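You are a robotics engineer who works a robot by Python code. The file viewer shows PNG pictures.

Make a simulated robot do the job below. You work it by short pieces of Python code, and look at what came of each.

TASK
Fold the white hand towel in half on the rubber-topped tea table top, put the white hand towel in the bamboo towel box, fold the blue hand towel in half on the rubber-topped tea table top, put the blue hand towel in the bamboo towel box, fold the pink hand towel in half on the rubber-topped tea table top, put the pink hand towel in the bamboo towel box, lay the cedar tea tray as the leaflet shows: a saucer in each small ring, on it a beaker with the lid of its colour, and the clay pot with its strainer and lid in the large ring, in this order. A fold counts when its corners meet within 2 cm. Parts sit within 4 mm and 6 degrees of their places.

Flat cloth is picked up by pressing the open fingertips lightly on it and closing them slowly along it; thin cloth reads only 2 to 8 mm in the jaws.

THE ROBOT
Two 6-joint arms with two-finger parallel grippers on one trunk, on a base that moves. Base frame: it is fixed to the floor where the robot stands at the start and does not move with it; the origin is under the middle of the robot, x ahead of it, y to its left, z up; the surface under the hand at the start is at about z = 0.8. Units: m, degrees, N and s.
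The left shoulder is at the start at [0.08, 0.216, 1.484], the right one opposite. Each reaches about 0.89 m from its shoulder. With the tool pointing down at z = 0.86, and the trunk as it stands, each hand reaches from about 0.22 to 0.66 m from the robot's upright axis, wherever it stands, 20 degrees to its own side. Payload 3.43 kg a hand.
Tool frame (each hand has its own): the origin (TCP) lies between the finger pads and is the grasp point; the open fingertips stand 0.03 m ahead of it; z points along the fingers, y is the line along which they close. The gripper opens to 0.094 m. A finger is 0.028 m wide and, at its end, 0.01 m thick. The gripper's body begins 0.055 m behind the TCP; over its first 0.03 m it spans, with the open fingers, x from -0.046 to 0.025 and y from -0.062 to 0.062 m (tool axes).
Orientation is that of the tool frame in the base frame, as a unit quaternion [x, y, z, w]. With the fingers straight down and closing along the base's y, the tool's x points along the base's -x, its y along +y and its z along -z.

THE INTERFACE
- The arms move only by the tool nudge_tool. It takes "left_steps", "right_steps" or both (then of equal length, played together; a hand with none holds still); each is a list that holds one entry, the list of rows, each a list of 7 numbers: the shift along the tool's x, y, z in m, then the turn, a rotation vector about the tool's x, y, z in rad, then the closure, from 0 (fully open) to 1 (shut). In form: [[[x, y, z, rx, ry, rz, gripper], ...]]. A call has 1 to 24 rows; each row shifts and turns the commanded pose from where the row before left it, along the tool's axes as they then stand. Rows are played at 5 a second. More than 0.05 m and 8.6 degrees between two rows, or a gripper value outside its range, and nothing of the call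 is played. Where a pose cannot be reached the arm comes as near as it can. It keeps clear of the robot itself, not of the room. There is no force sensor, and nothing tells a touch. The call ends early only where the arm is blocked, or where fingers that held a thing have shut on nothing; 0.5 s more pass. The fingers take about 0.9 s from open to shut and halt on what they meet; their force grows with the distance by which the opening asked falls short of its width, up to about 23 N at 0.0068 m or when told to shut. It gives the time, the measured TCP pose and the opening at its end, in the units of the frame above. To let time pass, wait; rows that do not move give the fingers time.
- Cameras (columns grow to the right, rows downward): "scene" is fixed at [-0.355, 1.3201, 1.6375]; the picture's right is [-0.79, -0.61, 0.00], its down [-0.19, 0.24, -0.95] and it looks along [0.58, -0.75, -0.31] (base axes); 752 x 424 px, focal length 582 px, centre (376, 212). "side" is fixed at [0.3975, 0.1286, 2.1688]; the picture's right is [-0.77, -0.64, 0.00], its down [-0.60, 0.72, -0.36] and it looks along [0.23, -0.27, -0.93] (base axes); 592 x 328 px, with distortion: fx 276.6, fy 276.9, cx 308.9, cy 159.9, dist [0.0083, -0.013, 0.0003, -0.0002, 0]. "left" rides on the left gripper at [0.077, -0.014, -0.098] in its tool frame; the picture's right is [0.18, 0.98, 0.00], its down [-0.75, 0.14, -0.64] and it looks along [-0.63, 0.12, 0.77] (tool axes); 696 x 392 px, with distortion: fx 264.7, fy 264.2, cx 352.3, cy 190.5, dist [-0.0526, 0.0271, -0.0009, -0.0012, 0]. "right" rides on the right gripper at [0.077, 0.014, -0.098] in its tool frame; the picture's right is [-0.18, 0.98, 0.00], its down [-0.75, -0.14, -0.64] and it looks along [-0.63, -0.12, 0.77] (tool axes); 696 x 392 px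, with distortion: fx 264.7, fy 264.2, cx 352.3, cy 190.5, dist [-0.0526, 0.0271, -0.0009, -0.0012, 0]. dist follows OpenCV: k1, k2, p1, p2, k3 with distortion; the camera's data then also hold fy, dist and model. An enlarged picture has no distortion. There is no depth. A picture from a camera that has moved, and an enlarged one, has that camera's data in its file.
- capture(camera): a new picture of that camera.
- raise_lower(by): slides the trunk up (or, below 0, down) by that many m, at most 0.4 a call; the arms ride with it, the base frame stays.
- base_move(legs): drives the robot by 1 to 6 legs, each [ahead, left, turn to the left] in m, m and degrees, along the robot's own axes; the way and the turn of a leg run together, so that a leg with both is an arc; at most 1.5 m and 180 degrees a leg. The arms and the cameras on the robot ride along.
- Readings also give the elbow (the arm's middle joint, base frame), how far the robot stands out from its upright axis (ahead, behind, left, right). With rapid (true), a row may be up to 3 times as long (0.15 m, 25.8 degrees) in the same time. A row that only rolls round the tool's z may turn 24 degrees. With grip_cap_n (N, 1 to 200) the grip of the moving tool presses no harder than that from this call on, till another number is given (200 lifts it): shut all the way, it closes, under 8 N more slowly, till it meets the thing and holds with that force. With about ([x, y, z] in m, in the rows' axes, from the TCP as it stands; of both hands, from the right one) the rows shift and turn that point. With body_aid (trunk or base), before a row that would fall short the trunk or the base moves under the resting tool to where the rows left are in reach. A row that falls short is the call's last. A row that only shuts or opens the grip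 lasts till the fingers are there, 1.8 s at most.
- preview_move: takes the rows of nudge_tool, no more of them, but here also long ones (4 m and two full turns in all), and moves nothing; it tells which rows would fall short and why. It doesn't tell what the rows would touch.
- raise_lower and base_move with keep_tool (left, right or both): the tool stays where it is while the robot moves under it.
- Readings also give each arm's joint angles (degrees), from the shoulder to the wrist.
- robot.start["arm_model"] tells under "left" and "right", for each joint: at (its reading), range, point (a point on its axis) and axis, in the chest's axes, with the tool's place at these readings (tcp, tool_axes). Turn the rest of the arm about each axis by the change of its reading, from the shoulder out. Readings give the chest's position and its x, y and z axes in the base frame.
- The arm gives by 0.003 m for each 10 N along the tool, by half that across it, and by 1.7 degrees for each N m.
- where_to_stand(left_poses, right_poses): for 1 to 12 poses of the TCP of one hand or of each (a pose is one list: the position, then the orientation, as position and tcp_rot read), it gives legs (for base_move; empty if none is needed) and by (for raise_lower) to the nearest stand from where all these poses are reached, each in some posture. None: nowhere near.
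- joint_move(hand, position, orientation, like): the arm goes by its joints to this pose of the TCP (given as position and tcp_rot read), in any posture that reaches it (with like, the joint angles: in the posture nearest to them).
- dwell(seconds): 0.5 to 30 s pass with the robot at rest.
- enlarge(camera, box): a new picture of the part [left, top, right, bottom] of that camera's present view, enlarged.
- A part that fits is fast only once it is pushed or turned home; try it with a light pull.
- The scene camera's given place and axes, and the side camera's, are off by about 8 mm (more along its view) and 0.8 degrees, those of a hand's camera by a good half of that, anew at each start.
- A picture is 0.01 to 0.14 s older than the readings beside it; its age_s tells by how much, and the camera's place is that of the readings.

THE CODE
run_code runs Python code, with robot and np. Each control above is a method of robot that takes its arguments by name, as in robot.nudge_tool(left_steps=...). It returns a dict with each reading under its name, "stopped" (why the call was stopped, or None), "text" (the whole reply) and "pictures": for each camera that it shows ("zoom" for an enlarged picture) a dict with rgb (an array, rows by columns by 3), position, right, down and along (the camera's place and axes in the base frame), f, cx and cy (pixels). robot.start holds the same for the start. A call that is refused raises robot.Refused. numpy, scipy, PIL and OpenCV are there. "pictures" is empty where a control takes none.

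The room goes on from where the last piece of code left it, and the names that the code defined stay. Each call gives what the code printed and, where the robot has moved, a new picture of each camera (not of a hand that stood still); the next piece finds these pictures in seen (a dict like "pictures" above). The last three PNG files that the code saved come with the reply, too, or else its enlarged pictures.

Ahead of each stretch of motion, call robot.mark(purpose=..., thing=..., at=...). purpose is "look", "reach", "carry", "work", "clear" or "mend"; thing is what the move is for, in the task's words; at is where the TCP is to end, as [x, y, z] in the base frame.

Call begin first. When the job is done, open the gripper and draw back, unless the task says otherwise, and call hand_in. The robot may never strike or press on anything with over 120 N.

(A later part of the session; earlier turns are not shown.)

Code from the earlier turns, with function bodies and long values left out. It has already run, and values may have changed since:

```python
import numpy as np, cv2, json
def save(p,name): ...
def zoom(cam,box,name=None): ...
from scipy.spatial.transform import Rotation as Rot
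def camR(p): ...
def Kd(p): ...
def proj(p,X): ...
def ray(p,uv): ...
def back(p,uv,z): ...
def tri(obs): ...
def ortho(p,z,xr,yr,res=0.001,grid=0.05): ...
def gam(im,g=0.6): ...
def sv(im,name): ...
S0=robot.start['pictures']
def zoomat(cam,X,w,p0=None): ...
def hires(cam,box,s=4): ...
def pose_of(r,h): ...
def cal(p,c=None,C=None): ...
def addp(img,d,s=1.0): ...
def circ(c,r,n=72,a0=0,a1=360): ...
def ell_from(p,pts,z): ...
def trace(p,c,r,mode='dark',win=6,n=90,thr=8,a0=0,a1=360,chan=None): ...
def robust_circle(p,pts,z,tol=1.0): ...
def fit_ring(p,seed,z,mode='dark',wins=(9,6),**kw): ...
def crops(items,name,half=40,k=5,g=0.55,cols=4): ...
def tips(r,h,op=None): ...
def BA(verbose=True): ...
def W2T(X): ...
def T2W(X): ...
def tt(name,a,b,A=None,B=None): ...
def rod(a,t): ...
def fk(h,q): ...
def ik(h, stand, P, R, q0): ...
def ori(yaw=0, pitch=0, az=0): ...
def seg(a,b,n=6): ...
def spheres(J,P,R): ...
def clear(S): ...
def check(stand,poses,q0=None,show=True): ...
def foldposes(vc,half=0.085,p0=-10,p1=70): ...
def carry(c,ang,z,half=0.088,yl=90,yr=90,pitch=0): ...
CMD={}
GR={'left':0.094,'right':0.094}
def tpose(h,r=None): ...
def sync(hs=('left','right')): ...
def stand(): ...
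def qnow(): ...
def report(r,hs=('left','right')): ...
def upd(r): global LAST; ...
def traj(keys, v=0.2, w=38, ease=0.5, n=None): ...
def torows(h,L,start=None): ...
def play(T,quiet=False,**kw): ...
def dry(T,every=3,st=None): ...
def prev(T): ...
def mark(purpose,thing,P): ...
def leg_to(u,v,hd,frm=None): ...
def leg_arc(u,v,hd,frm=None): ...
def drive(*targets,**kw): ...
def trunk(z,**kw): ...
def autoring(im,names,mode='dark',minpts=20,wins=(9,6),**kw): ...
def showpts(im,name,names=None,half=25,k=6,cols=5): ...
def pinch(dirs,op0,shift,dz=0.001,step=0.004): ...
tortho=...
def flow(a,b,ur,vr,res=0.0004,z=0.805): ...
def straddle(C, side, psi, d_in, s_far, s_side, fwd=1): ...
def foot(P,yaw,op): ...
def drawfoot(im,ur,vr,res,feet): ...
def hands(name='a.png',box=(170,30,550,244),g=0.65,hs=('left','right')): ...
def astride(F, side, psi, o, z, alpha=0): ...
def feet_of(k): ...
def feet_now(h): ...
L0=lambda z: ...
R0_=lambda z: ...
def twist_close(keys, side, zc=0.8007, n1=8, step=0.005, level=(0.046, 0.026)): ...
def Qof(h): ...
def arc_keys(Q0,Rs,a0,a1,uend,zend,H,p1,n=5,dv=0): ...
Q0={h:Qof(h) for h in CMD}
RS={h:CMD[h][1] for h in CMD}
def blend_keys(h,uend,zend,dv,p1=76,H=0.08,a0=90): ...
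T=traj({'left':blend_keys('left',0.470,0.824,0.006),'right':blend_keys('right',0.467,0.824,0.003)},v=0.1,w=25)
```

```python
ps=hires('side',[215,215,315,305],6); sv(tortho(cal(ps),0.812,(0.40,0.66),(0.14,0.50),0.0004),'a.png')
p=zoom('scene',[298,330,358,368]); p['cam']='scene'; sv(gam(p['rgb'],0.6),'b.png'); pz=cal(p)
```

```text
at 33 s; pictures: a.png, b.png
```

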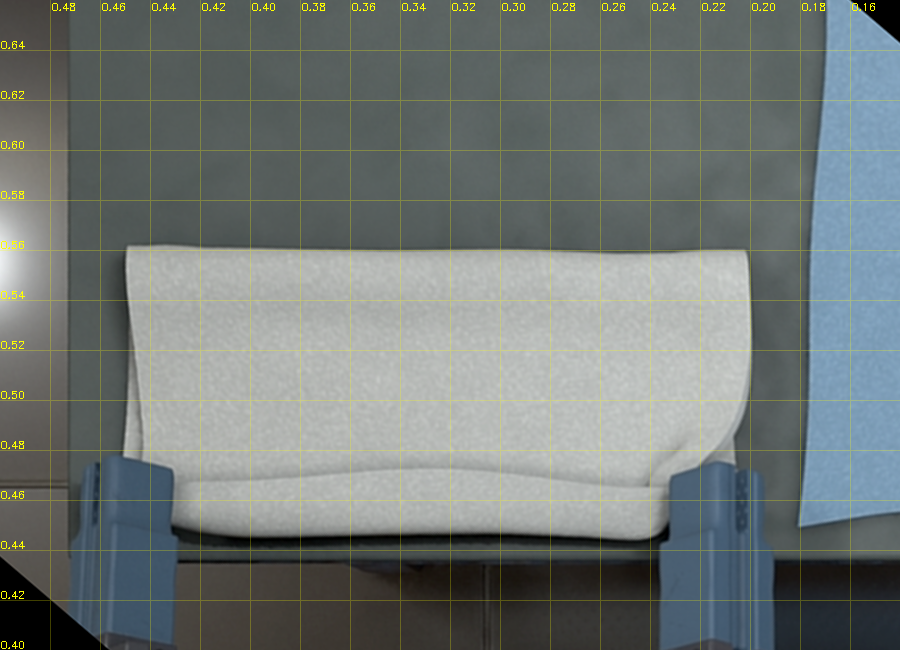

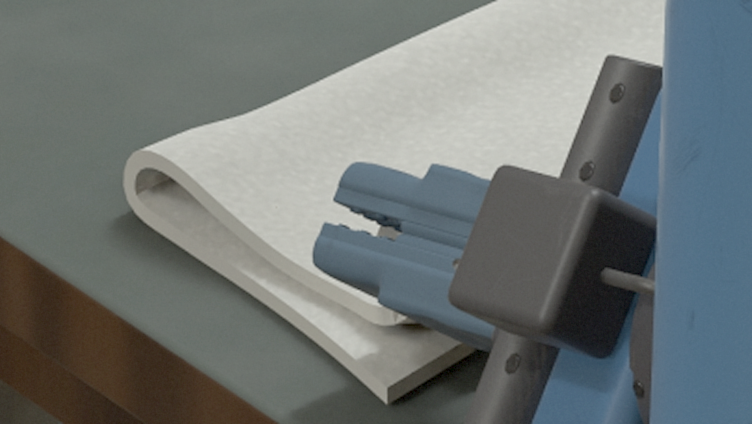

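```python
T=traj({h:[(CMD[h][0]+[0.015,0,0.032],CMD[h][1],0),(CMD[h][0]+[0.042,0,0.042],CMD[h][1],0),(CMD[h][0]+[0.038,0,0.018],CMD[h][1],0),(CMD[h][0]+[0.032,0,0.004],CMD[h][1],0)] for h in CMD},v=0.07)
dry(T,4)
for h in T:
    P,R,_=T[h][-1]; print(h,'rail',np.array([P+R.apply([x,y,-0.055]) for x in(-0.02,0.025) for y in(-0.058,0.058)]).round(3).tolist(),'cam',P+R.apply([0.077,0,-0.098]))
```

```text
rows 10
l e0 [-48 -35 115 -79 -47 138] table 0.054 | r e0 [-51 -35 115 -79 -50 135] table 0.057 | gap 0.057
l e0 [-39 -32 121 -70 -40 124] table 0.058 | r e0 [-41 -32 121 -71 -43 122] table 0.061 | gap 0.057
l e0 [-39 -31 114 -76 -39 132] table 0.031 | r e0 [-41 -31 114 -76 -41 129] table 0.034 | gap 0.057
l e0 [-40 -31 114 -77 -39 133] table 0.029 | r e0 [-42 -31 114 -77 -42 130] table 0.033 | gap 0.057
left rail [[0.436, 0.422, 0.913], [0.414, 0.498, 0.828], [0.428, 0.388, 0.884], [0.407, 0.464, 0.799]] cam [0.3678 0.3868 0.8189]
right rail [[0.412, 0.16, 0.832], [0.432, 0.242, 0.912], [0.405, 0.191, 0.801], [0.425, 0.273, 0.881]] cam [0.364  0.2692 0.8157]
at 33 s; pictures: none, as the robot has not moved
```

```python
mark('mend','white hand towel',T['left'][-1][0])
r=play(T)
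def topview(ur,vr,name='a.png',z=0.812,res=0.0004):
    s0=cal(S0['side'],'side'); U=proj(s0,T2W([[u,v,z] for u in ur for v in vr]))
    box=[max(0,U[:,0].min()),max(0,U[:,1].min()),min(592,U[:,0].max()),min(328,U[:,1].max())]
    ps=hires('side',box,6); sv(tortho(cal(ps),z,ur,vr,res),name); return cal(ps)
def sceneview(P,w=70,name='b.png',g=0.6):
    p=zoomat('scene',T2W(P),w,cal(S0['scene'],'scene')); p['cam']='scene'; sv(gam(p['rgb'],g),name); return cal(p)
ps=topview((0.40,0.64),(0.14,0.50)); pz=sceneview([0.51,0.44,0.81])
```

```text
left at [0.4749 0.4443 0.8442] err mm [-0.2 -0.6  0. ] deg [-0.1  0.  -0.3] open 0.0034 q [-39.6, -31.1, 0.0, 113.8, -76.6, -38.8, 133.2]
right at [0.4722 0.2137 0.8434] err mm [-0.1 -1.1 -1.5] deg [ 0.3 -0.3  0.2] open 0.0052 q [-41.0, -31.4, 0.0, 113.6, -78.0, -40.7, 131.4]
stand [0.0774 0.3269 0.4074 1.3003] t 35.8
at 36 s; pictures: scene, right, left, side, a.png, b.png
```

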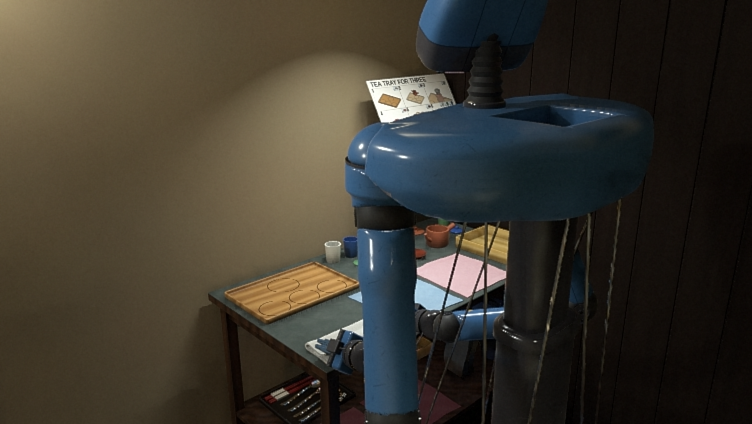

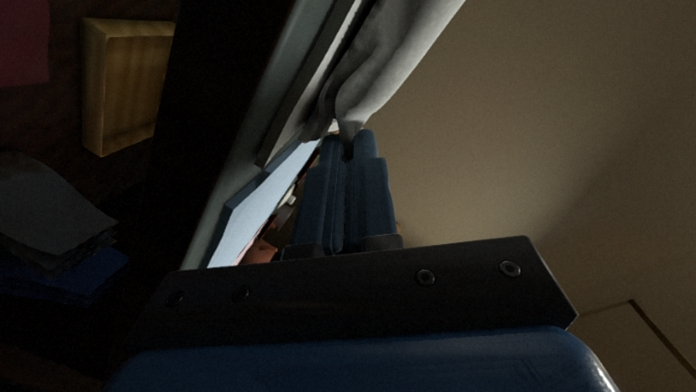

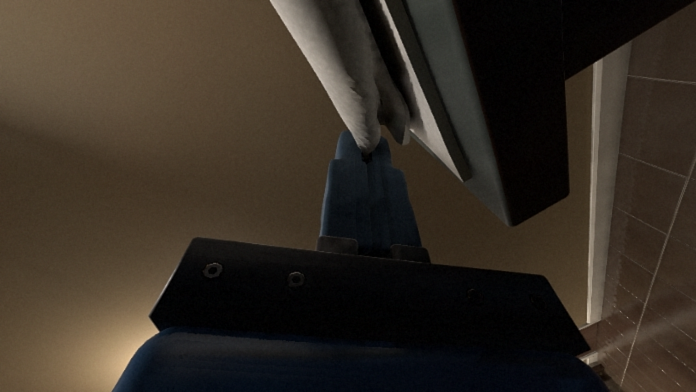

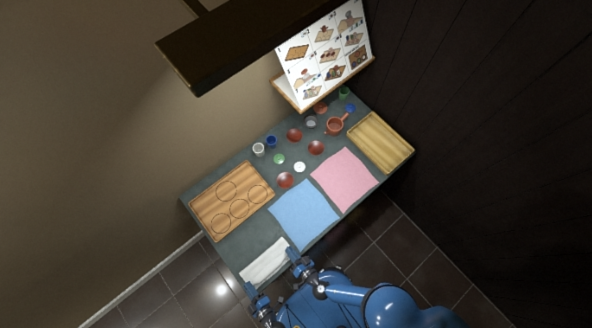

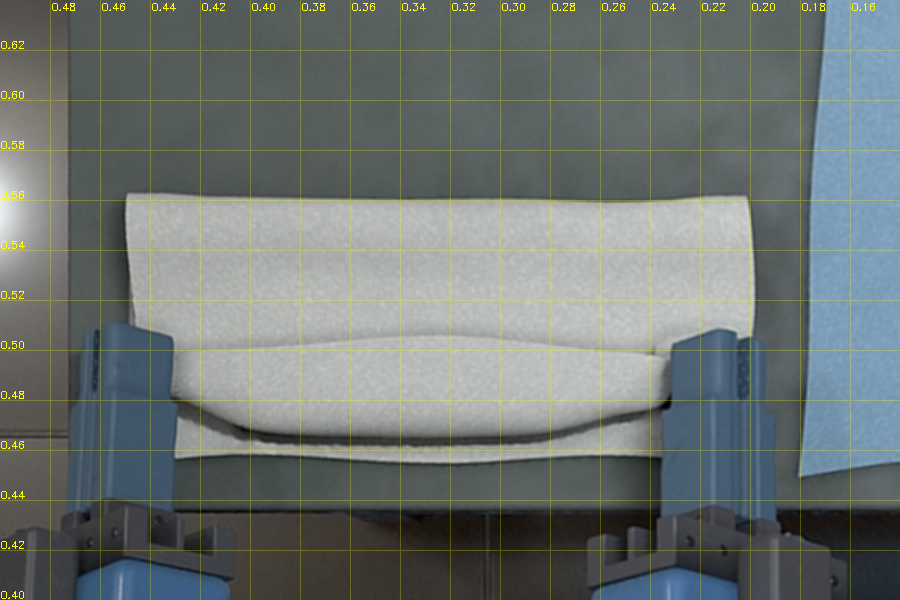

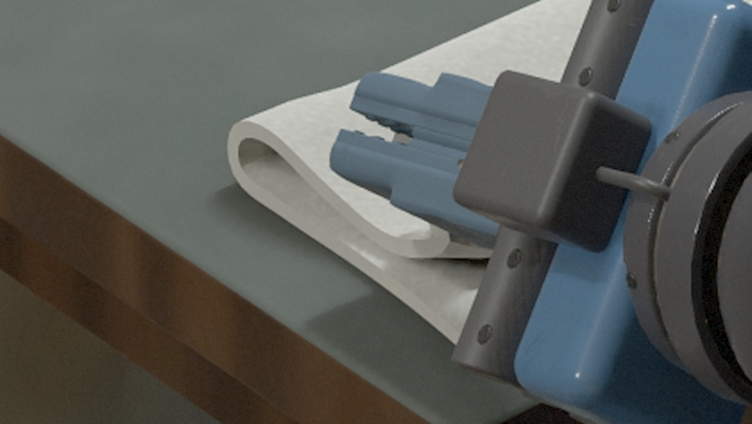

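```python
def onv(p,uv,v):
    o=W2T(p['position']); d=W2T(ray(p,uv)); t=(np.array(v)-o[1])/d[:,1]; return o+d*t[:,None]
p1=cal(zoom('scene',[298,330,358,368]),'scene')
A=onv(p1,[(388,396),(300,320),(220,262),(150,222),(131,190),(140,160),(175,165),(220,210),(290,277),(350,305),(392,318)],[.4543,.451,.45,.449,.449,.449,.449,.447,.445,.443,.443])
print(A.round(4)); print(np.cumsum(np.linalg.norm(np.diff(A,axis=0),axis=1)).round(3))
B=onv(pz,[(455,345),(370,278),(300,226),(245,188),(233,160),(240,128),(275,135),(320,178),(370,232),(415,250),(440,240)],[.452,.45,.45,.449,.449,.449,.449,.448,.447,.445,.443])
print(B.round(4)); print(np.cumsum(np.linalg.norm(np.diff(B,axis=0),axis=1)).round(3))
a=zoom('left',[250,0,520,200]); b=zoom('right',[220,0,490,200]); sv(gam(np.vstack([a['rgb'],b['rgb']]),0.45),'a.png')
```

```text
[[0.4543 0.4543 0.8019]
 [0.4909 0.451  0.8034]
 [0.5227 0.45   0.8039]
 [0.5517 0.449  0.8013]
 [0.5589 0.449  0.8068]
 [0.5546 0.449  0.8168]
 [0.5404 0.449  0.8217]
 [0.526  0.447  0.8151]
 [0.5023 0.445  0.807 ]
 [0.4822 0.443  0.8079]
 [0.4665 0.443  0.8117]]
[0.037 0.069 0.098 0.107 0.118 0.133 0.149 0.174 0.194 0.21 ]
[[0.4684 0.452  0.799 ]
 [0.504  0.45   0.8   ]
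 [0.532  0.45   0.8018]
 [0.5559 0.449  0.8013]
 [0.5604 0.449  0.8072]
 [0.5567 0.449  0.8179]
 [0.542  0.449  0.8223]
 [0.5255 0.448  0.8172]
 [0.5073 0.447  0.81  ]
 [0.4922 0.445  0.811 ]
 [0.4847 0.443  0.8163]]
[0.036 0.064 0.088 0.095 0.106 0.122 0.139 0.159 0.174 0.183]
at 36 s; pictures: a.png
```

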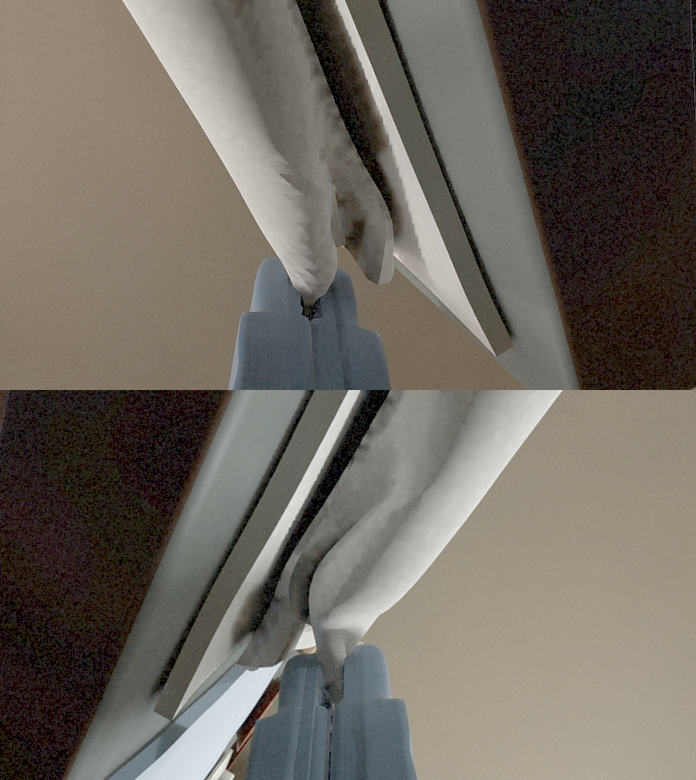

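```python
VQ={h:Qof(h)[1] for h in CMD}
def qkey(h,u,z,pitch,g=0.0,dv=0):
    R=Rot.from_rotvec([0,-np.radians(pitch),0])*RS[h]; return (np.array([u,VQ[h]+dv,z])-R.apply([0.014,0,0.03]),R,g)
T=traj({h:[qkey(h,0.52,0.875,68),qkey(h,0.575,0.897,55)] for h in CMD},v=0.1,w=25)
mark('mend','white hand towel',T['left'][-1][0])
r=play(T)
ps=topview((0.40,0.64),(0.14,0.50)); pz=sceneview([0.54,0.44,0.83],80)
```

```text
left at [0.5557 0.4442 0.9211] err mm [ 0.  -0.8 -0.6] deg [ 0.1  0.  -0.3] open 0.0034 q [-23.4, -14.1, 0.0, 128.8, -20.7, -63.5, 71.9]
right at [0.5558 0.2139 0.9209] err mm [-0.3 -0.9 -1.4] deg [ 0.3 -0.4  0.5] open 0.0048 q [-23.4, -14.6, 0.0, 128.9, -21.3, -62.8, 69.1]
stand [0.0776 0.3269 0.4074 1.3003] t 38.0
at 38 s; pictures: scene, right, left, side, a.png, b.png
```

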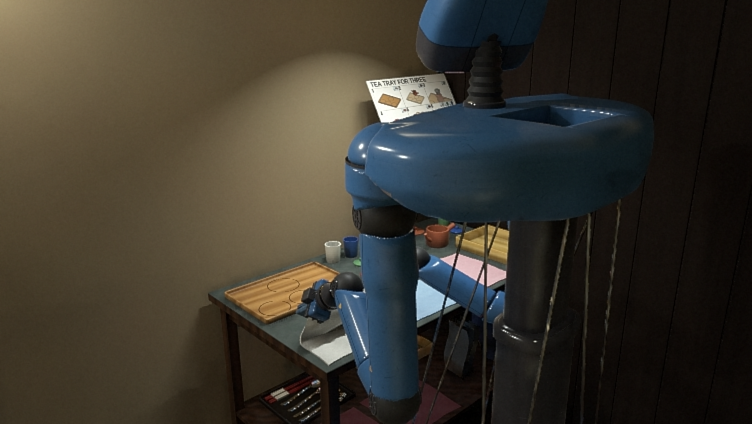

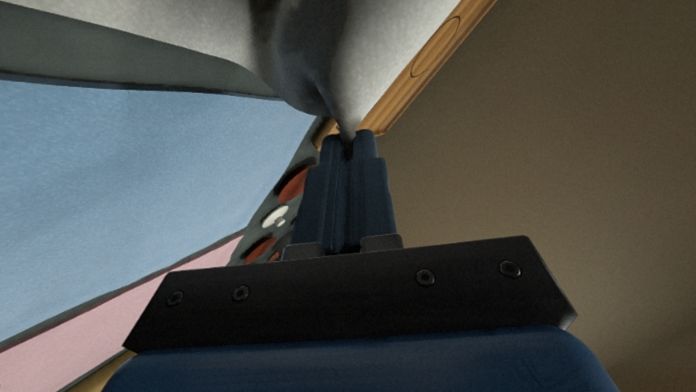

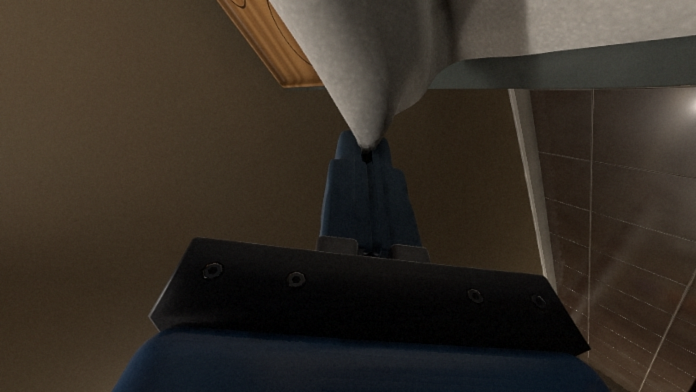

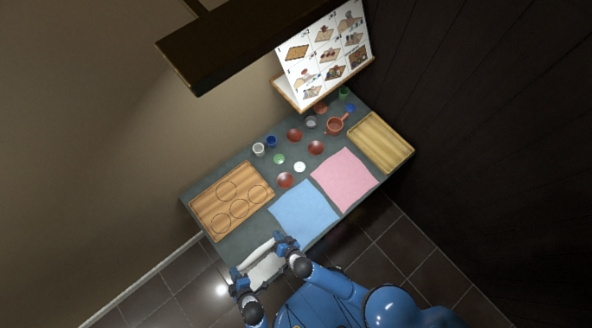

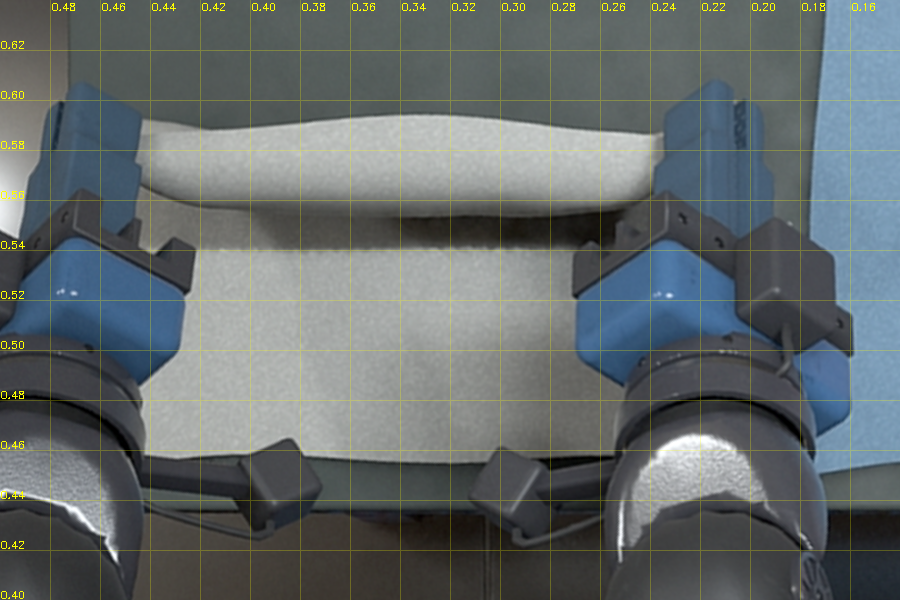

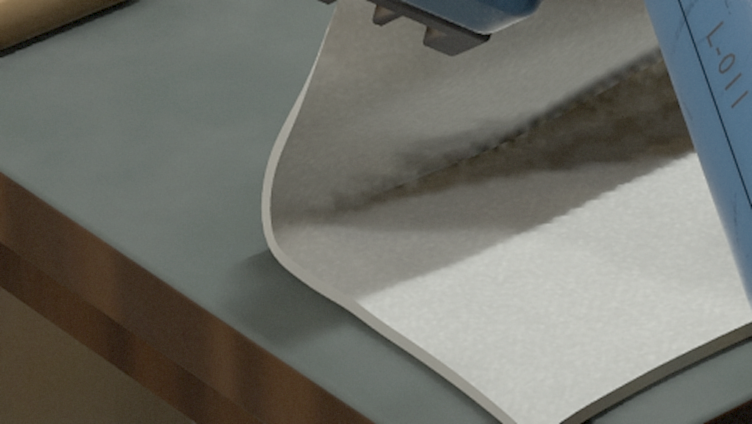

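```python
T=traj({h:[qkey(h,0.55,0.868,64),qkey(h,0.527,0.843,72),qkey(h,0.512,0.830,76)] for h in CMD},v=0.08,w=25)
dry(T,10)
mark('work','white hand towel',T['left'][-1][0])
r=play(T)
ps=topview((0.40,0.64),(0.14,0.50)); pz=sceneview([0.53,0.44,0.81],70)
```

```text
rows 9
l e0 [-24 -15 129 -22 -62  73] table 0.106 | r e0 [-24 -15 129 -23 -62  70] table 0.104 | gap 0.057
l e0 [-37 -30 114 -75 -37 131] table 0.025 | r e0 [-39 -30 114 -75 -39 128] table 0.026 | gap 0.057
left at [0.4849 0.4441 0.8457] err mm [-0.2 -0.8 -0.5] deg [-0.1 -0.1 -0.2] open 0.0036 q [-37.4, -29.9, 0.0, 113.4, -75.5, -36.9, 131.3]
right at [0.4854 0.2142 0.8455] err mm [ 0.1 -0.6 -1.4] deg [0.4 0.  0.1] open 0.0048 q [-38.2, -29.8, 0.0, 113.4, -75.7, -38.5, 128.1]
stand [0.0776 0.3269 0.4074 1.3003] t 40.3
at 40 s; pictures: scene, right, left, side, a.png, b.png
```

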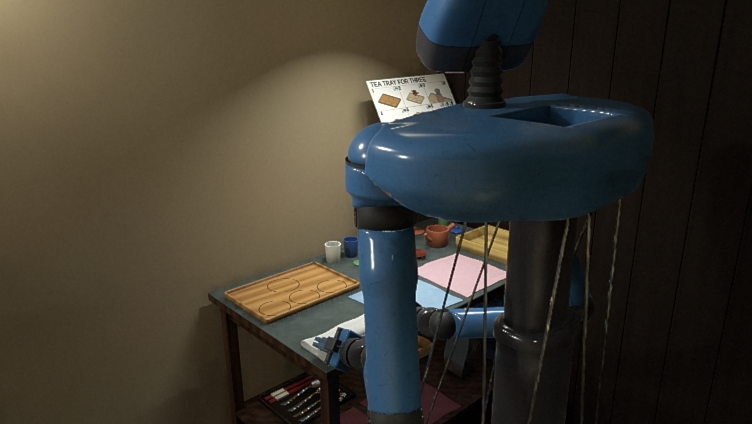

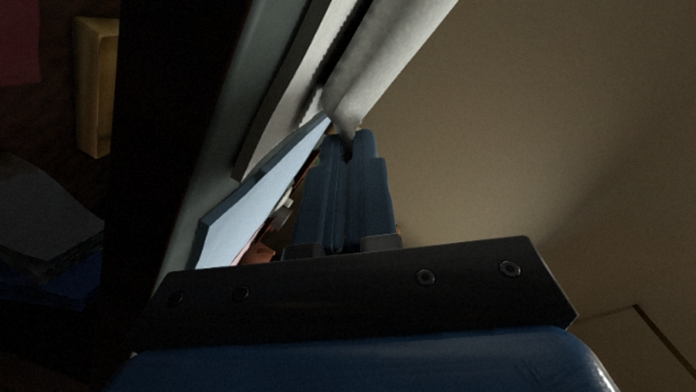

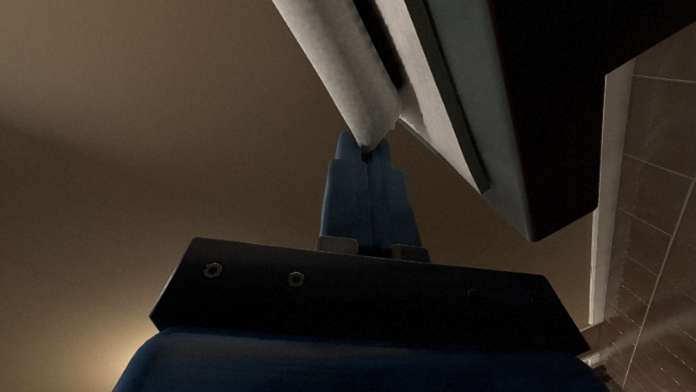

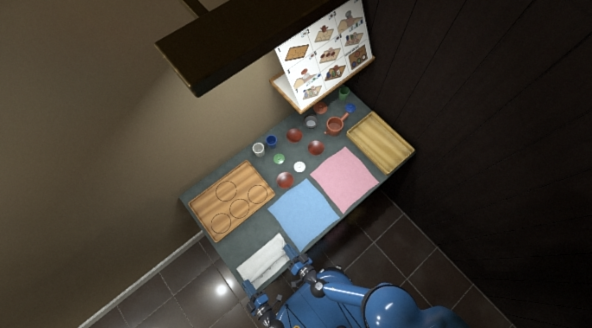

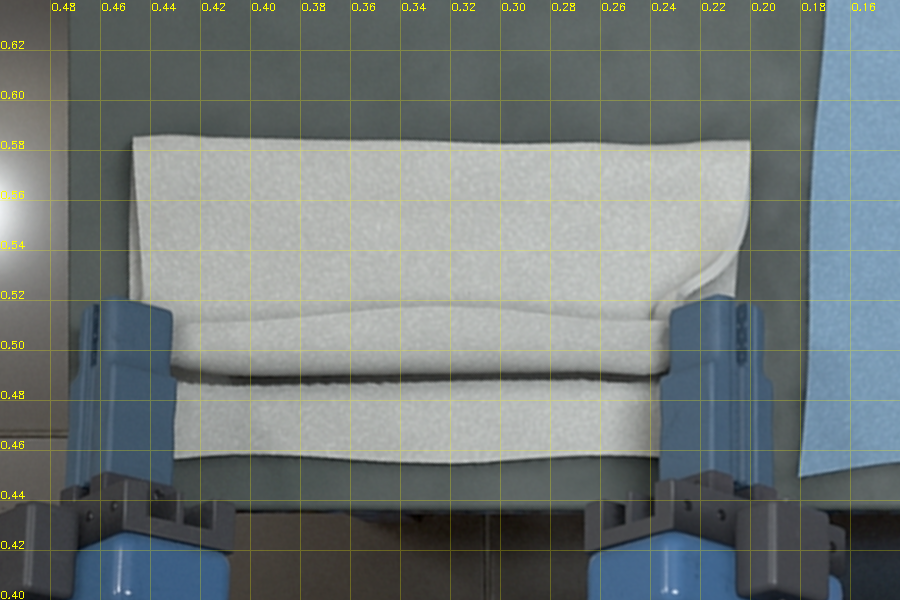

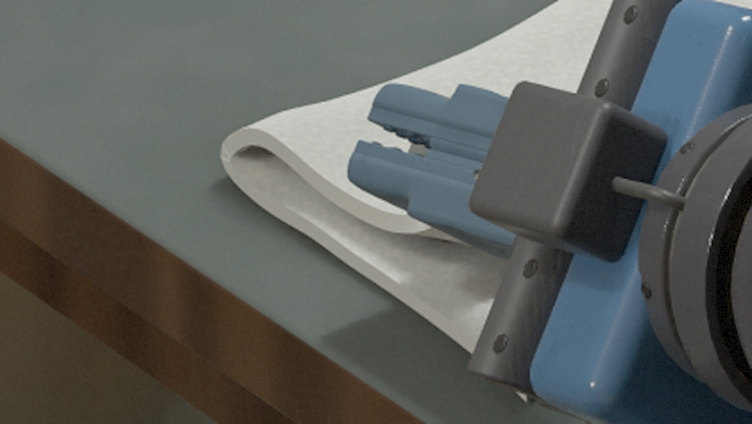

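```python
def release_keys(h,u,z,pitch=76):
    k0=qkey(h,u,z,pitch); R=k0[1]; y=R.apply([0,1,0]); y=y*np.sign(y[2])
    P1=k0[0]+y*0.008
    return [k0,(P1,R,0.026),(P1+[-0.035,0,0.006],R,0.034),(P1+[-0.075,0,0.025],R,0.04)]
T=traj({h:release_keys(h,0.505,0.828) for h in CMD},v=0.06,ease=0.3)
# let the jaws lead the withdrawal
def lead(T,k=1):
    return {h:[(L[i][0],L[i][1],L[min(i+k,len(L)-1)][2]) for i in range(len(L))] for h,L in T.items()}
def holdrow(T,i,n=1):
    return {h:L[:i+1]+[L[i]]*n+L[i+1:] for h,L in T.items()}
print([round(g,3) for _,_,g in T['left']])
i=[k for k,(p,_,g) in enumerate(T['left']) if g>=0.024][0]
T=holdrow(T,i,1)
dry(T,4)
mark('clear','white hand towel',T['left'][-1][0])
r=play(T)
ps=topview((0.40,0.64),(0.14,0.50)); pz=sceneview([0.51,0.42,0.81],80)
```

```text
[np.float64(0.0), np.float64(0.016), np.float64(0.027), np.float64(0.03), np.float64(0.033), np.float64(0.035), np.float64(0.036), np.float64(0.038), np.float64(0.039), np.float64(0.04)]
rows 11
l e0 [-39 -30 114 -76 -38 132] table 0.027 | r e0 [-40 -30 114 -76 -40 129] table 0.028 | gap 0.057
l e0 [-43 -32 116 -76 -43 133] table 0.042 | r e0 [-45 -32 116 -76 -45 129] table 0.044 | gap 0.046
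l e0 [-59 -37 121 -78 -58 138] table 0.088 | r e0 [-61 -37 121 -77 -60 134] table 0.089 | gap 0.046
l e0 [-65 -39 123 -77 -64 139] table 0.103 | r e0 [-66 -38 123 -77 -66 135] table 0.104 | gap 0.046
left at [0.4094 0.4402 0.8715] err mm [ 4.9  0.5 -3.5] deg [-0.3  0.2 -0.2] open 0.0396 q [-62.2, -38.4, 0.0, 122.0, -77.3, -60.9, 138.6]
right at [0.4132 0.2188 0.8687] err mm [ 8.5 -1.6 -6.7] deg [ 0.2 -0.2  0.2] open 0.0398 q [-62.2, -37.6, 0.0, 121.1, -77.8, -61.7, 135.2]
stand [0.0775 0.3269 0.4074 1.3003] t 42.9
at 43 s; pictures: scene, right, left, side, a.png, b.png
```

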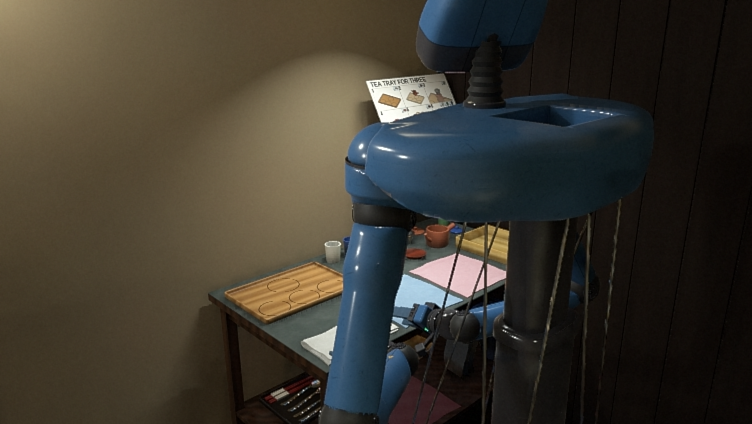

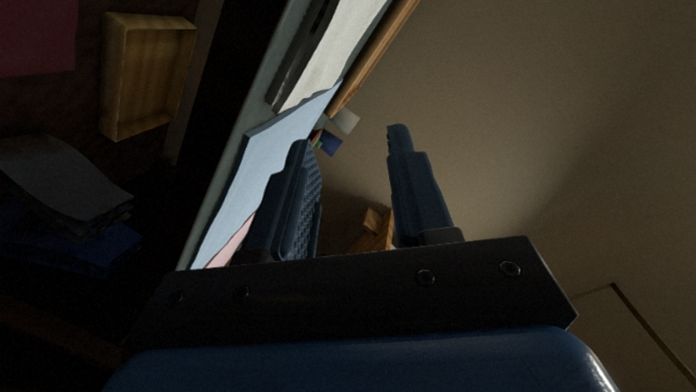

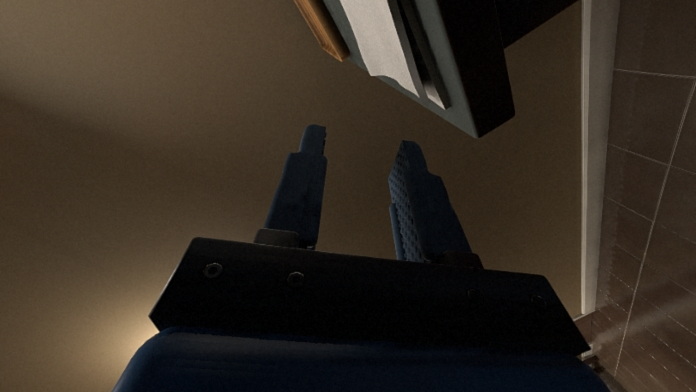

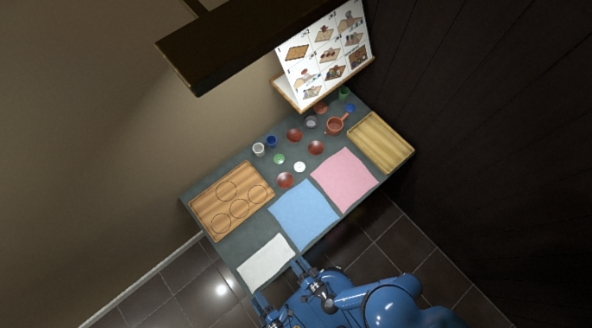

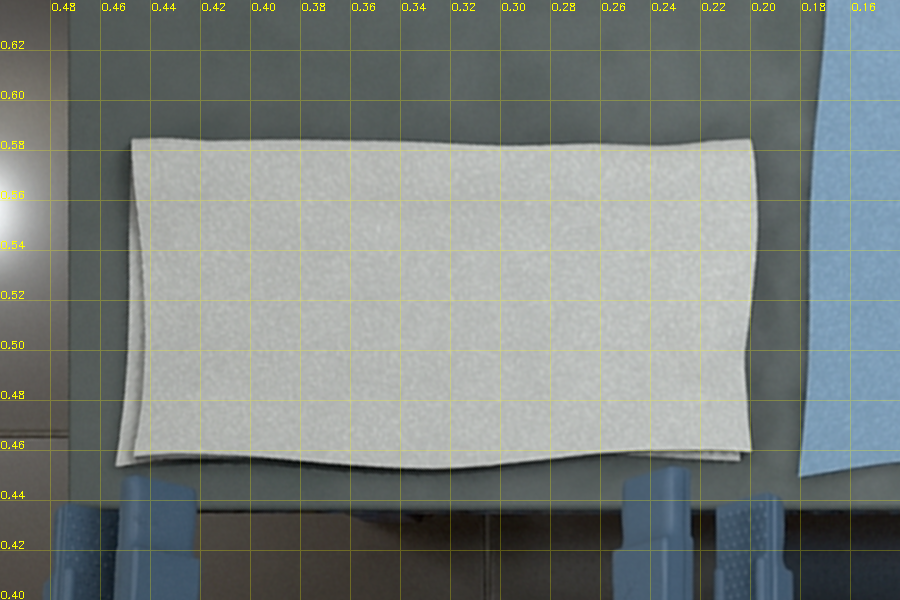

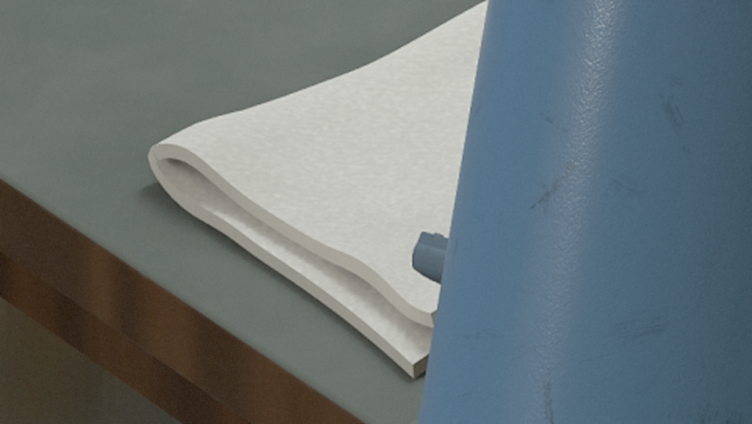

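```python
sync()
print(r['text'])
def hold(c,ang,z,tilt=0,half=0.105,g=0.0):
    # c: middle between the fingertips (u,v); z: height of the tips; ang: turn of the crease; tilt: fingers lean towards the crease side
    d=Rot.from_euler('z',ang,degrees=True).apply([0,half,0]); R=ori(90+ang,tilt,ang); c=np.array([c[0],c[1],z])-R.apply([0,0,0.03])
    return {'left':(c+d,R,g),'right':(c-d,R,g)}
def pz_(k): return {h:v[:2] for h,v in k.items()}
qc={'left':np.array([-15,20,0,95,0,-110,100.]),'right':np.array([-15,20,0,95,0,-110,-70.])}
print('pick'); check((0.077,0.327,0.4,1.42),[pz_(hold((0.571,0.323),0,0.805,-10)),pz_(hold((0.55,0.323),0,0.81,0)),pz_(hold((0.53,0.323),-10,0.90,0)),pz_(hold((0.54,0.323),-30,0.955,0))],qc)
for st in [(0.11,-0.235,-25),(0.10,-0.25,-30),(0.09,-0.25,-35)]:
    print(st)
    check((*st,1.42),[pz_(hold((0.575,-0.43),-75,0.955,0)),pz_(hold((0.6,-0.425),-90,0.955,0))],qc)
    check((*st,1.365),[pz_(hold((0.6,-0.425),-90,0.90,0)),pz_(hold((0.6,-0.49),-90,0.87,6)),pz_(hold((0.6,-0.535),-90,0.82,12))],qc)
```

```text
clock: 42.9
left_position: [0.4784, 0.3641, 0.8715]
left_tcp_rot: [-0.265, 0.743, -0.304, 0.534]
left_opening: 0.0396
left_joint angles: [-62.2, -38.4, 0.0, 122.0, -77.3, -60.9, 138.6]
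left_elbow: [0.184, 0.694, 0.993]
right_position: [0.4444, 0.1453, 0.8687]
right_tcp_rot: [0.362, 0.699, 0.189, 0.587]
right_opening: 0.0398
right_joint angles: [-62.2, -37.6, 0.0, 121.1, -77.8, -61.7, 135.2]
right_elbow: [0.06, -0.069, 0.991]
right hand out of reach, approached as far as the arm can: row 10 (row 10: the arm would meet the robot's body; short by 0.006 m and 0.0 degrees)
left joints allow a turn about the tool's z of: [310.0, -30.0]
right joints allow a turn about the tool's z of: [30.0, -300.0]
trunk travel left (down, up): [-0.632, 0.208]
robot x, y, heading: [0.1313, 0.3117, -9.5]
stands out: [0.37, 0.39, 0.47, 0.46]
chest position: [0.132, 0.3089, 1.3003]
chest axes: [[0.9866, -0.1632, 0.0], [0.1632, 0.9866, 0.0], [0.0, 0.0, 1.0]]
pick
l e0 [-15  19  67   2 -97 104] table 0.072 | r e0 [-13  19  69   2 -97 -77] table 0.072 | gap 0.056
l e0 [-17   9  84   0 -93 106] table 0.084 | r e0 [-15   8  85   0 -93 -75] table 0.084 | gap 0.056
l e0 [ -17   10   99    0 -109   97] table 0.174 | r e0 [ -17    3  107    0 -110  -63] table 0.174 | gap 0.056
l e0 [ -17   19   96    0 -115   76] table 0.229 | r e22 [ -20    1  117    0 -115  -40] table 0.229 | gap 0.056
(0.11, -0.235, -25)
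l e0 [ -14   29   80    0 -109   54] shelf 0.121 | r e18 [ -26    7  111    0 -115  -14] wallR 0.108 | gap 0.056
l e0 [ -14   35   69    0 -104   39] shelf 0.092 | r e13 [ -31   10  106    0 -115    6] wallR 0.112 | gap 0.040
l e0 [ -14   35   69    0 -104   39] shelf 0.092 | r e13 [ -31   10  106    0 -115    6] wallR 0.112 | gap 0.040
l e0 [-17  41  54   4 -91  42] wallR 0.092 | r e0 [ -25   10  103   -6 -113   -3] wallR 0.092 | gap 0.045
l e0 [-19  48  31   9 -70  41] box 0.040 | r e0 [ -22    8   96  -12 -103   -6] box 0.040 | gap 0.056
(0.1, -0.25, -30)
l e0 [  -7   26   86    0 -111   52] shelf 0.121 | r e12 [ -33   12  105    0 -115  -12] wallR 0.100 | gap 0.056
l e0 [  -7   32   76    0 -107   37] shelf 0.092 | r e6 [ -37   16  100    0 -115    7] wallR 0.100 | gap 0.034
l e0 [  -7   32   76    0 -107   37] shelf 0.092 | r e6 [ -37   16  100    0 -115    7] wallR 0.100 | gap 0.034
l e0 [-10  36  63   5 -95  41] wallR 0.092 | r e0 [ -31   14   97   -6 -111   -1] wallR 0.092 | gap 0.040
l e0 [-12  40  46   9 -78  40] box 0.040 | r e0 [ -29   13   89  -12 -102   -4] box 0.040 | gap 0.047
(0.09, -0.25, -35)
l e0 [  -1   24   88    0 -112   51] shelf 0.121 | r e4 [ -37   17   99    0 -115  -13] wallR 0.103 | gap 0.056
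l e0 [  -1   30   79    0 -109   36] shelf 0.092 | r e0 [ -41   20   94    0 -114    6] wallR 0.104 | gap 0.030
l e0 [  -1   30   79    0 -109   36] shelf 0.092 | r e0 [ -41   20   94    0 -114    6] wallR 0.104 | gap 0.030
l e0 [ -4  33  67   5 -97  40] wallR 0.092 | r e0 [ -36   19   91   -6 -109   -1] wallR 0.092 | gap 0.037
l e0 [ -6  37  52   9 -80  40] box 0.040 | r e0 [-33  18  83 -12 -99  -4] box 0.040 | gap 0.043
at 43 s; pictures: none, as the robot has not moved
```

```python
def crease_key(h,v,upin,o,ztip,tilt):
    # the near finger's inner bottom edge stands at (upin,v,ztip); tilt<0 lowers the far finger
    R=ori(90,tilt,0); y=R.apply([0,1,0]); y=y*np.sign(y[0])
    return (np.array([upin,v,ztip])+y*o/2-R.apply([0,0,0.03]),R,o)
VH={'left':0.425,'right':0.223}
mark('reach','white hand towel',[0.575,0.425,0.84])
r=trunk(1.415)
def swing(h,yaw0,end,n=4):
    P0=CMD[h][0]; ks=[]
    for s in np.linspace(0,1,n+1)[1:-1]:
        P=P0+(end[0]-P0)*np.array([np.sin(s*np.pi/2),s,s**2]); ks.append((P,ori(yaw0+(90-yaw0)*s,76+(-10-76)*s,0),GR[h]+(end[2]-GR[h])*s))
    return ks+[end]
T=traj({'left':swing('left',49,crease_key('left',VH['left'],0.547,0.05,0.845,-10)),'right':swing('right',-45,crease_key('right',VH['right'],0.547,0.05,0.845,-10))},v=0.2,w=40,ease=0.4)
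dry(T); prev(T)
```

```text
trunk [0.0776 0.3269 0.4074 1.4146] {'left': array([0.4097, 0.4399, 0.9863]), 'right': array([0.4135, 0.2192, 0.9829])}
rows 22
l e0 [-60 -38 123 -75 -59 137] table 0.183 | r e0 [-60 -37 122 -76 -59 131] table 0.179 | gap 0.050
l e0 [-44 -33 127 -51 -53 116] table 0.178 | r e0 [-42 -33 127 -49 -50  84] table 0.170 | gap 0.069
l e0 [-33 -24 128 -28 -62  98] table 0.177 | r e0 [-31 -25 127 -26 -60  40] table 0.169 | gap 0.063
l e0 [-25 -13 123 -16 -76  92] table 0.176 | r e0 [-24 -14 123 -14 -74   7] table 0.173 | gap 0.049
l e0 [-21  -3 115  -9 -88  93] table 0.171 | r e0 [-19  -4 115  -6 -87 -18] table 0.176 | gap 0.041
l e0 [-18   5 103  -4 -97  96] table 0.158 | r e0 [-16   5 103  -3 -97 -40] table 0.158 | gap 0.039
l e0 [ -16   13   88    0 -103  101] table 0.137 | r e0 [ -14   12   89    2 -102  -61] table 0.136 | gap 0.047
l e0 [ -15   19   76    3 -104  105] table 0.108 | r e0 [ -13   18   77    2 -105  -76] table 0.108 | gap 0.048
every row is in reach
at 45 s; pictures: scene, right, left, side
```

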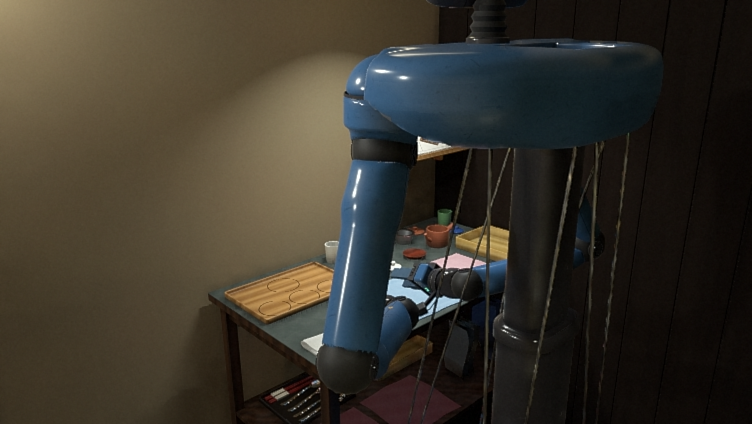

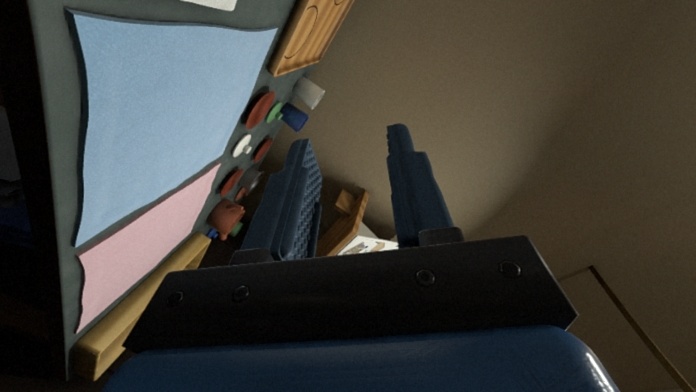

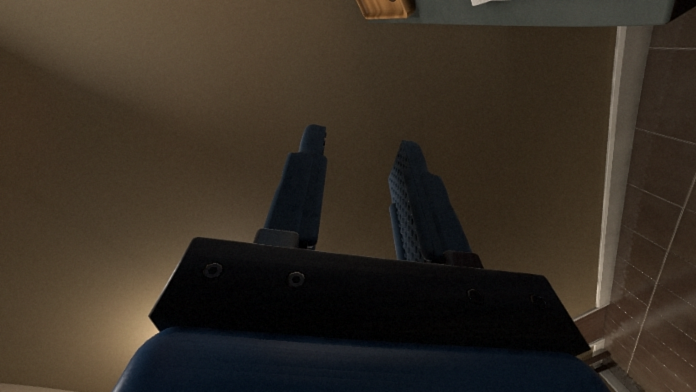

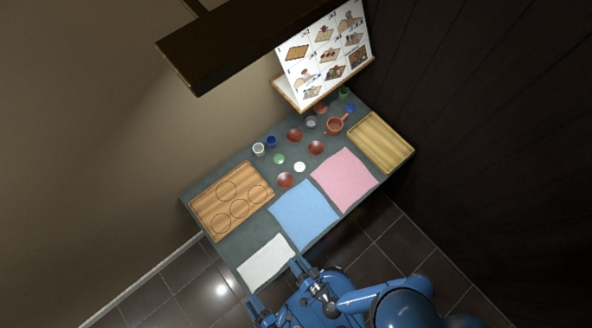

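```python
r=play(T)
if max(np.linalg.norm(tpose(h)[0]-CMD[h][0]) for h in CMD)<0.004:
    r=play(traj({h:[crease_key(h,VH[h],0.547,0.05,0.810,-8)] for h in CMD},v=0.06,ease=0.3))
for h in CMD: print(np.array(feet_now(h)).round(4).reshape(-1,3).tolist())
hands(); pz=sceneview([0.55,0.42,0.82],80)
```

```text
left at [0.5767 0.4258 0.87  ] err mm [-0.1  0.8 -0.2] deg [0.1 0.1 0.3] open 0.0484 q [-14.9, 18.8, 0.0, 75.8, 2.5, -104.4, 105.2]
right at [0.5761 0.2225 0.8712] err mm [-0.7 -0.5  1. ] deg [-0.2  0.1 -0.1] open 0.0488 q [-13.4, 17.9, 0.0, 77.3, 2.3, -105.1, -75.6]
stand [0.0779 0.3269 0.4074 1.4146] t 49.7
left at [0.5761 0.4257 0.8361] err mm [ 0.1  0.7 -0.1] deg [0.2 0.2 0.4] open 0.0484 q [-15.1, 18.2, 0.0, 70.8, 2.0, -97.1, 105.1]
right at [0.5758 0.222  0.8366] err mm [-0.1 -1.   0.4] deg [-0.   0.4 -0.2] open 0.0488 q [-13.4, 17.2, 0.0, 72.3, 2.0, -97.6, -75.9]
stand [0.0777 0.3269 0.4074 1.4146] t 51.3
[[0.5479, 0.4116, 0.8098], [0.5477, 0.4396, 0.8099], [0.5378, 0.4395, 0.8114], [0.538, 0.4115, 0.8113], [0.5958, 0.4119, 0.8029], [0.5956, 0.4399, 0.803], [0.6055, 0.44, 0.8016], [0.6057, 0.412, 0.8015]]
[[0.5472, 0.2082, 0.8105], [0.5473, 0.2361, 0.8105], [0.5375, 0.2362, 0.8119], [0.5374, 0.2082, 0.8119], [0.5955, 0.208, 0.8034], [0.5956, 0.236, 0.8034], [0.6055, 0.2359, 0.8019], [0.6054, 0.2079, 0.8019]]
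at 51 s; pictures: scene, right, left, side, a.png, b.png
```

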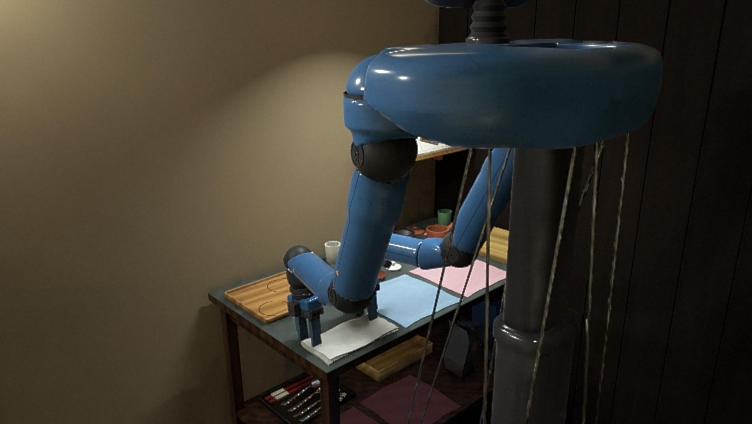

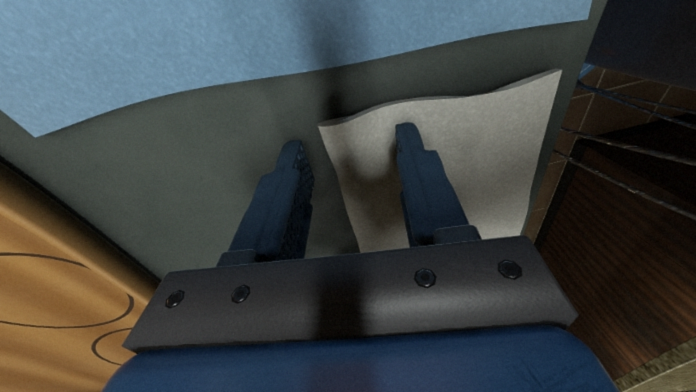

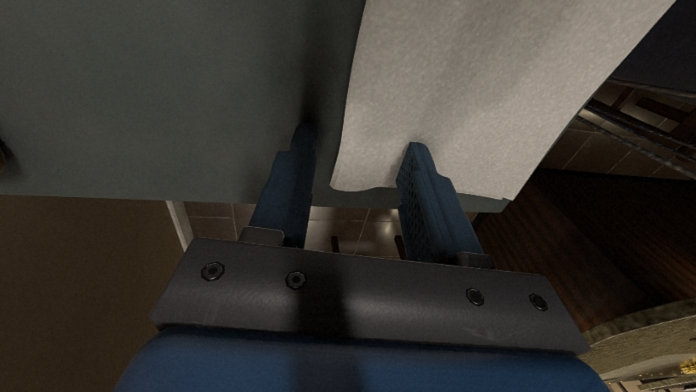

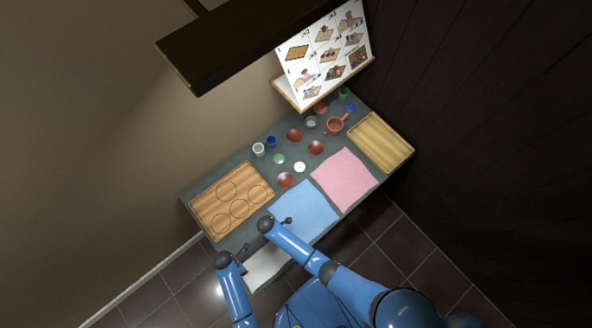

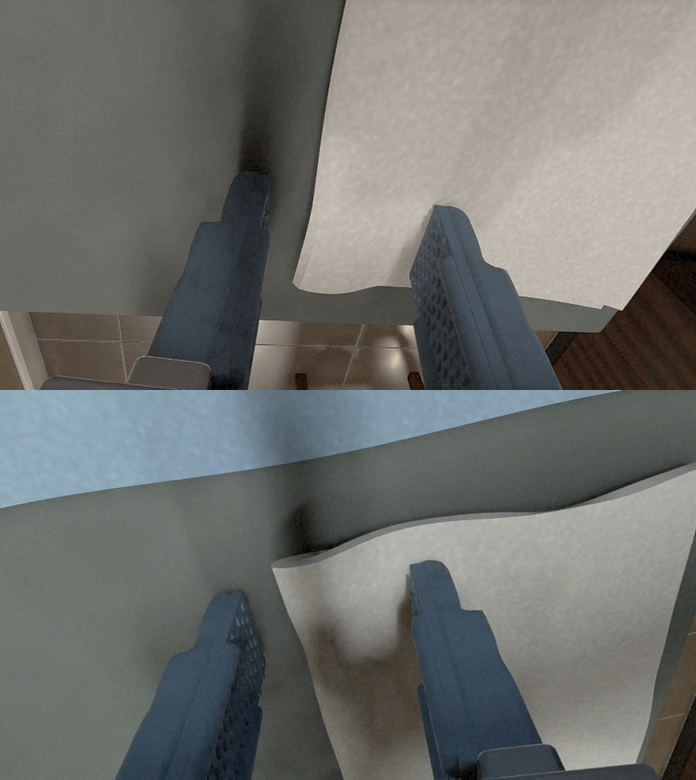

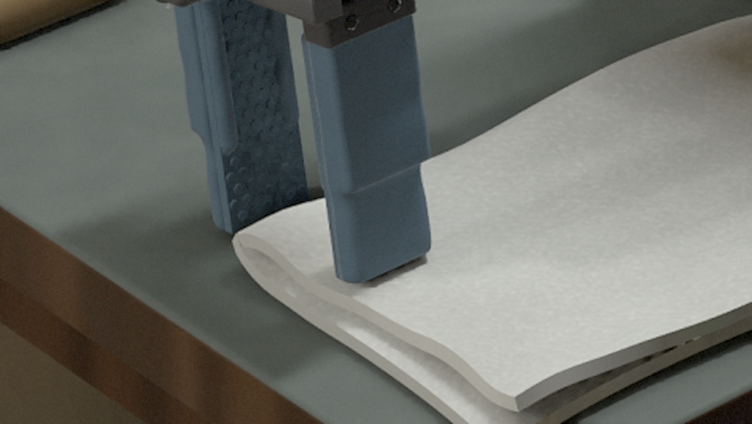

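```python
def crease_close(upin,ztip=0.8075,o0=0.05):
    T={}
    for h in CMD:
        os_=list(np.arange(o0,0.0135,-0.005))+[0.010,0.009,0.009,0.009]; L=[]
        for i,o in enumerate(os_):
            P,R,_=crease_key(h,VH[h],upin[h] if isinstance(upin,dict) else upin,o,ztip,-7); g=os_[min(i+1,len(os_)-1)]; L.append((P,R,g if g>0.012 else 0.0))
        T[h]=L
    return T
T=crease_close(0.547); print([round(g,3) for _,_,g in T['left']])
mark('work','white hand towel',T['left'][-1][0])
r=play(T)
hands(); pz=sceneview([0.54,0.42,0.82],80)
```

```text
[np.float64(0.045), np.float64(0.04), np.float64(0.035), np.float64(0.03), np.float64(0.025), np.float64(0.02), np.float64(0.015), 0.0, 0.0, 0.0, 0.0, 0.0]
left at [0.5558 0.4253 0.8373] err mm [0.7 0.3 0.6] deg [ 0.1 -0.3  0.3] open 0.0096 q [-16.0, 13.6, 0.0, 77.7, 1.7, -97.7, 106.0]
right at [0.5554 0.2225 0.8375] err mm [ 0.3 -0.5  0.8] deg [-0.1  0.2 -0.3] open 0.01 q [-14.3, 13.0, 0.0, 78.5, 1.8, -98.4, -74.8]
stand [0.0781 0.327  0.4074 1.4146] t 53.7
at 54 s; pictures: scene, right, left, side, a.png, b.png
```

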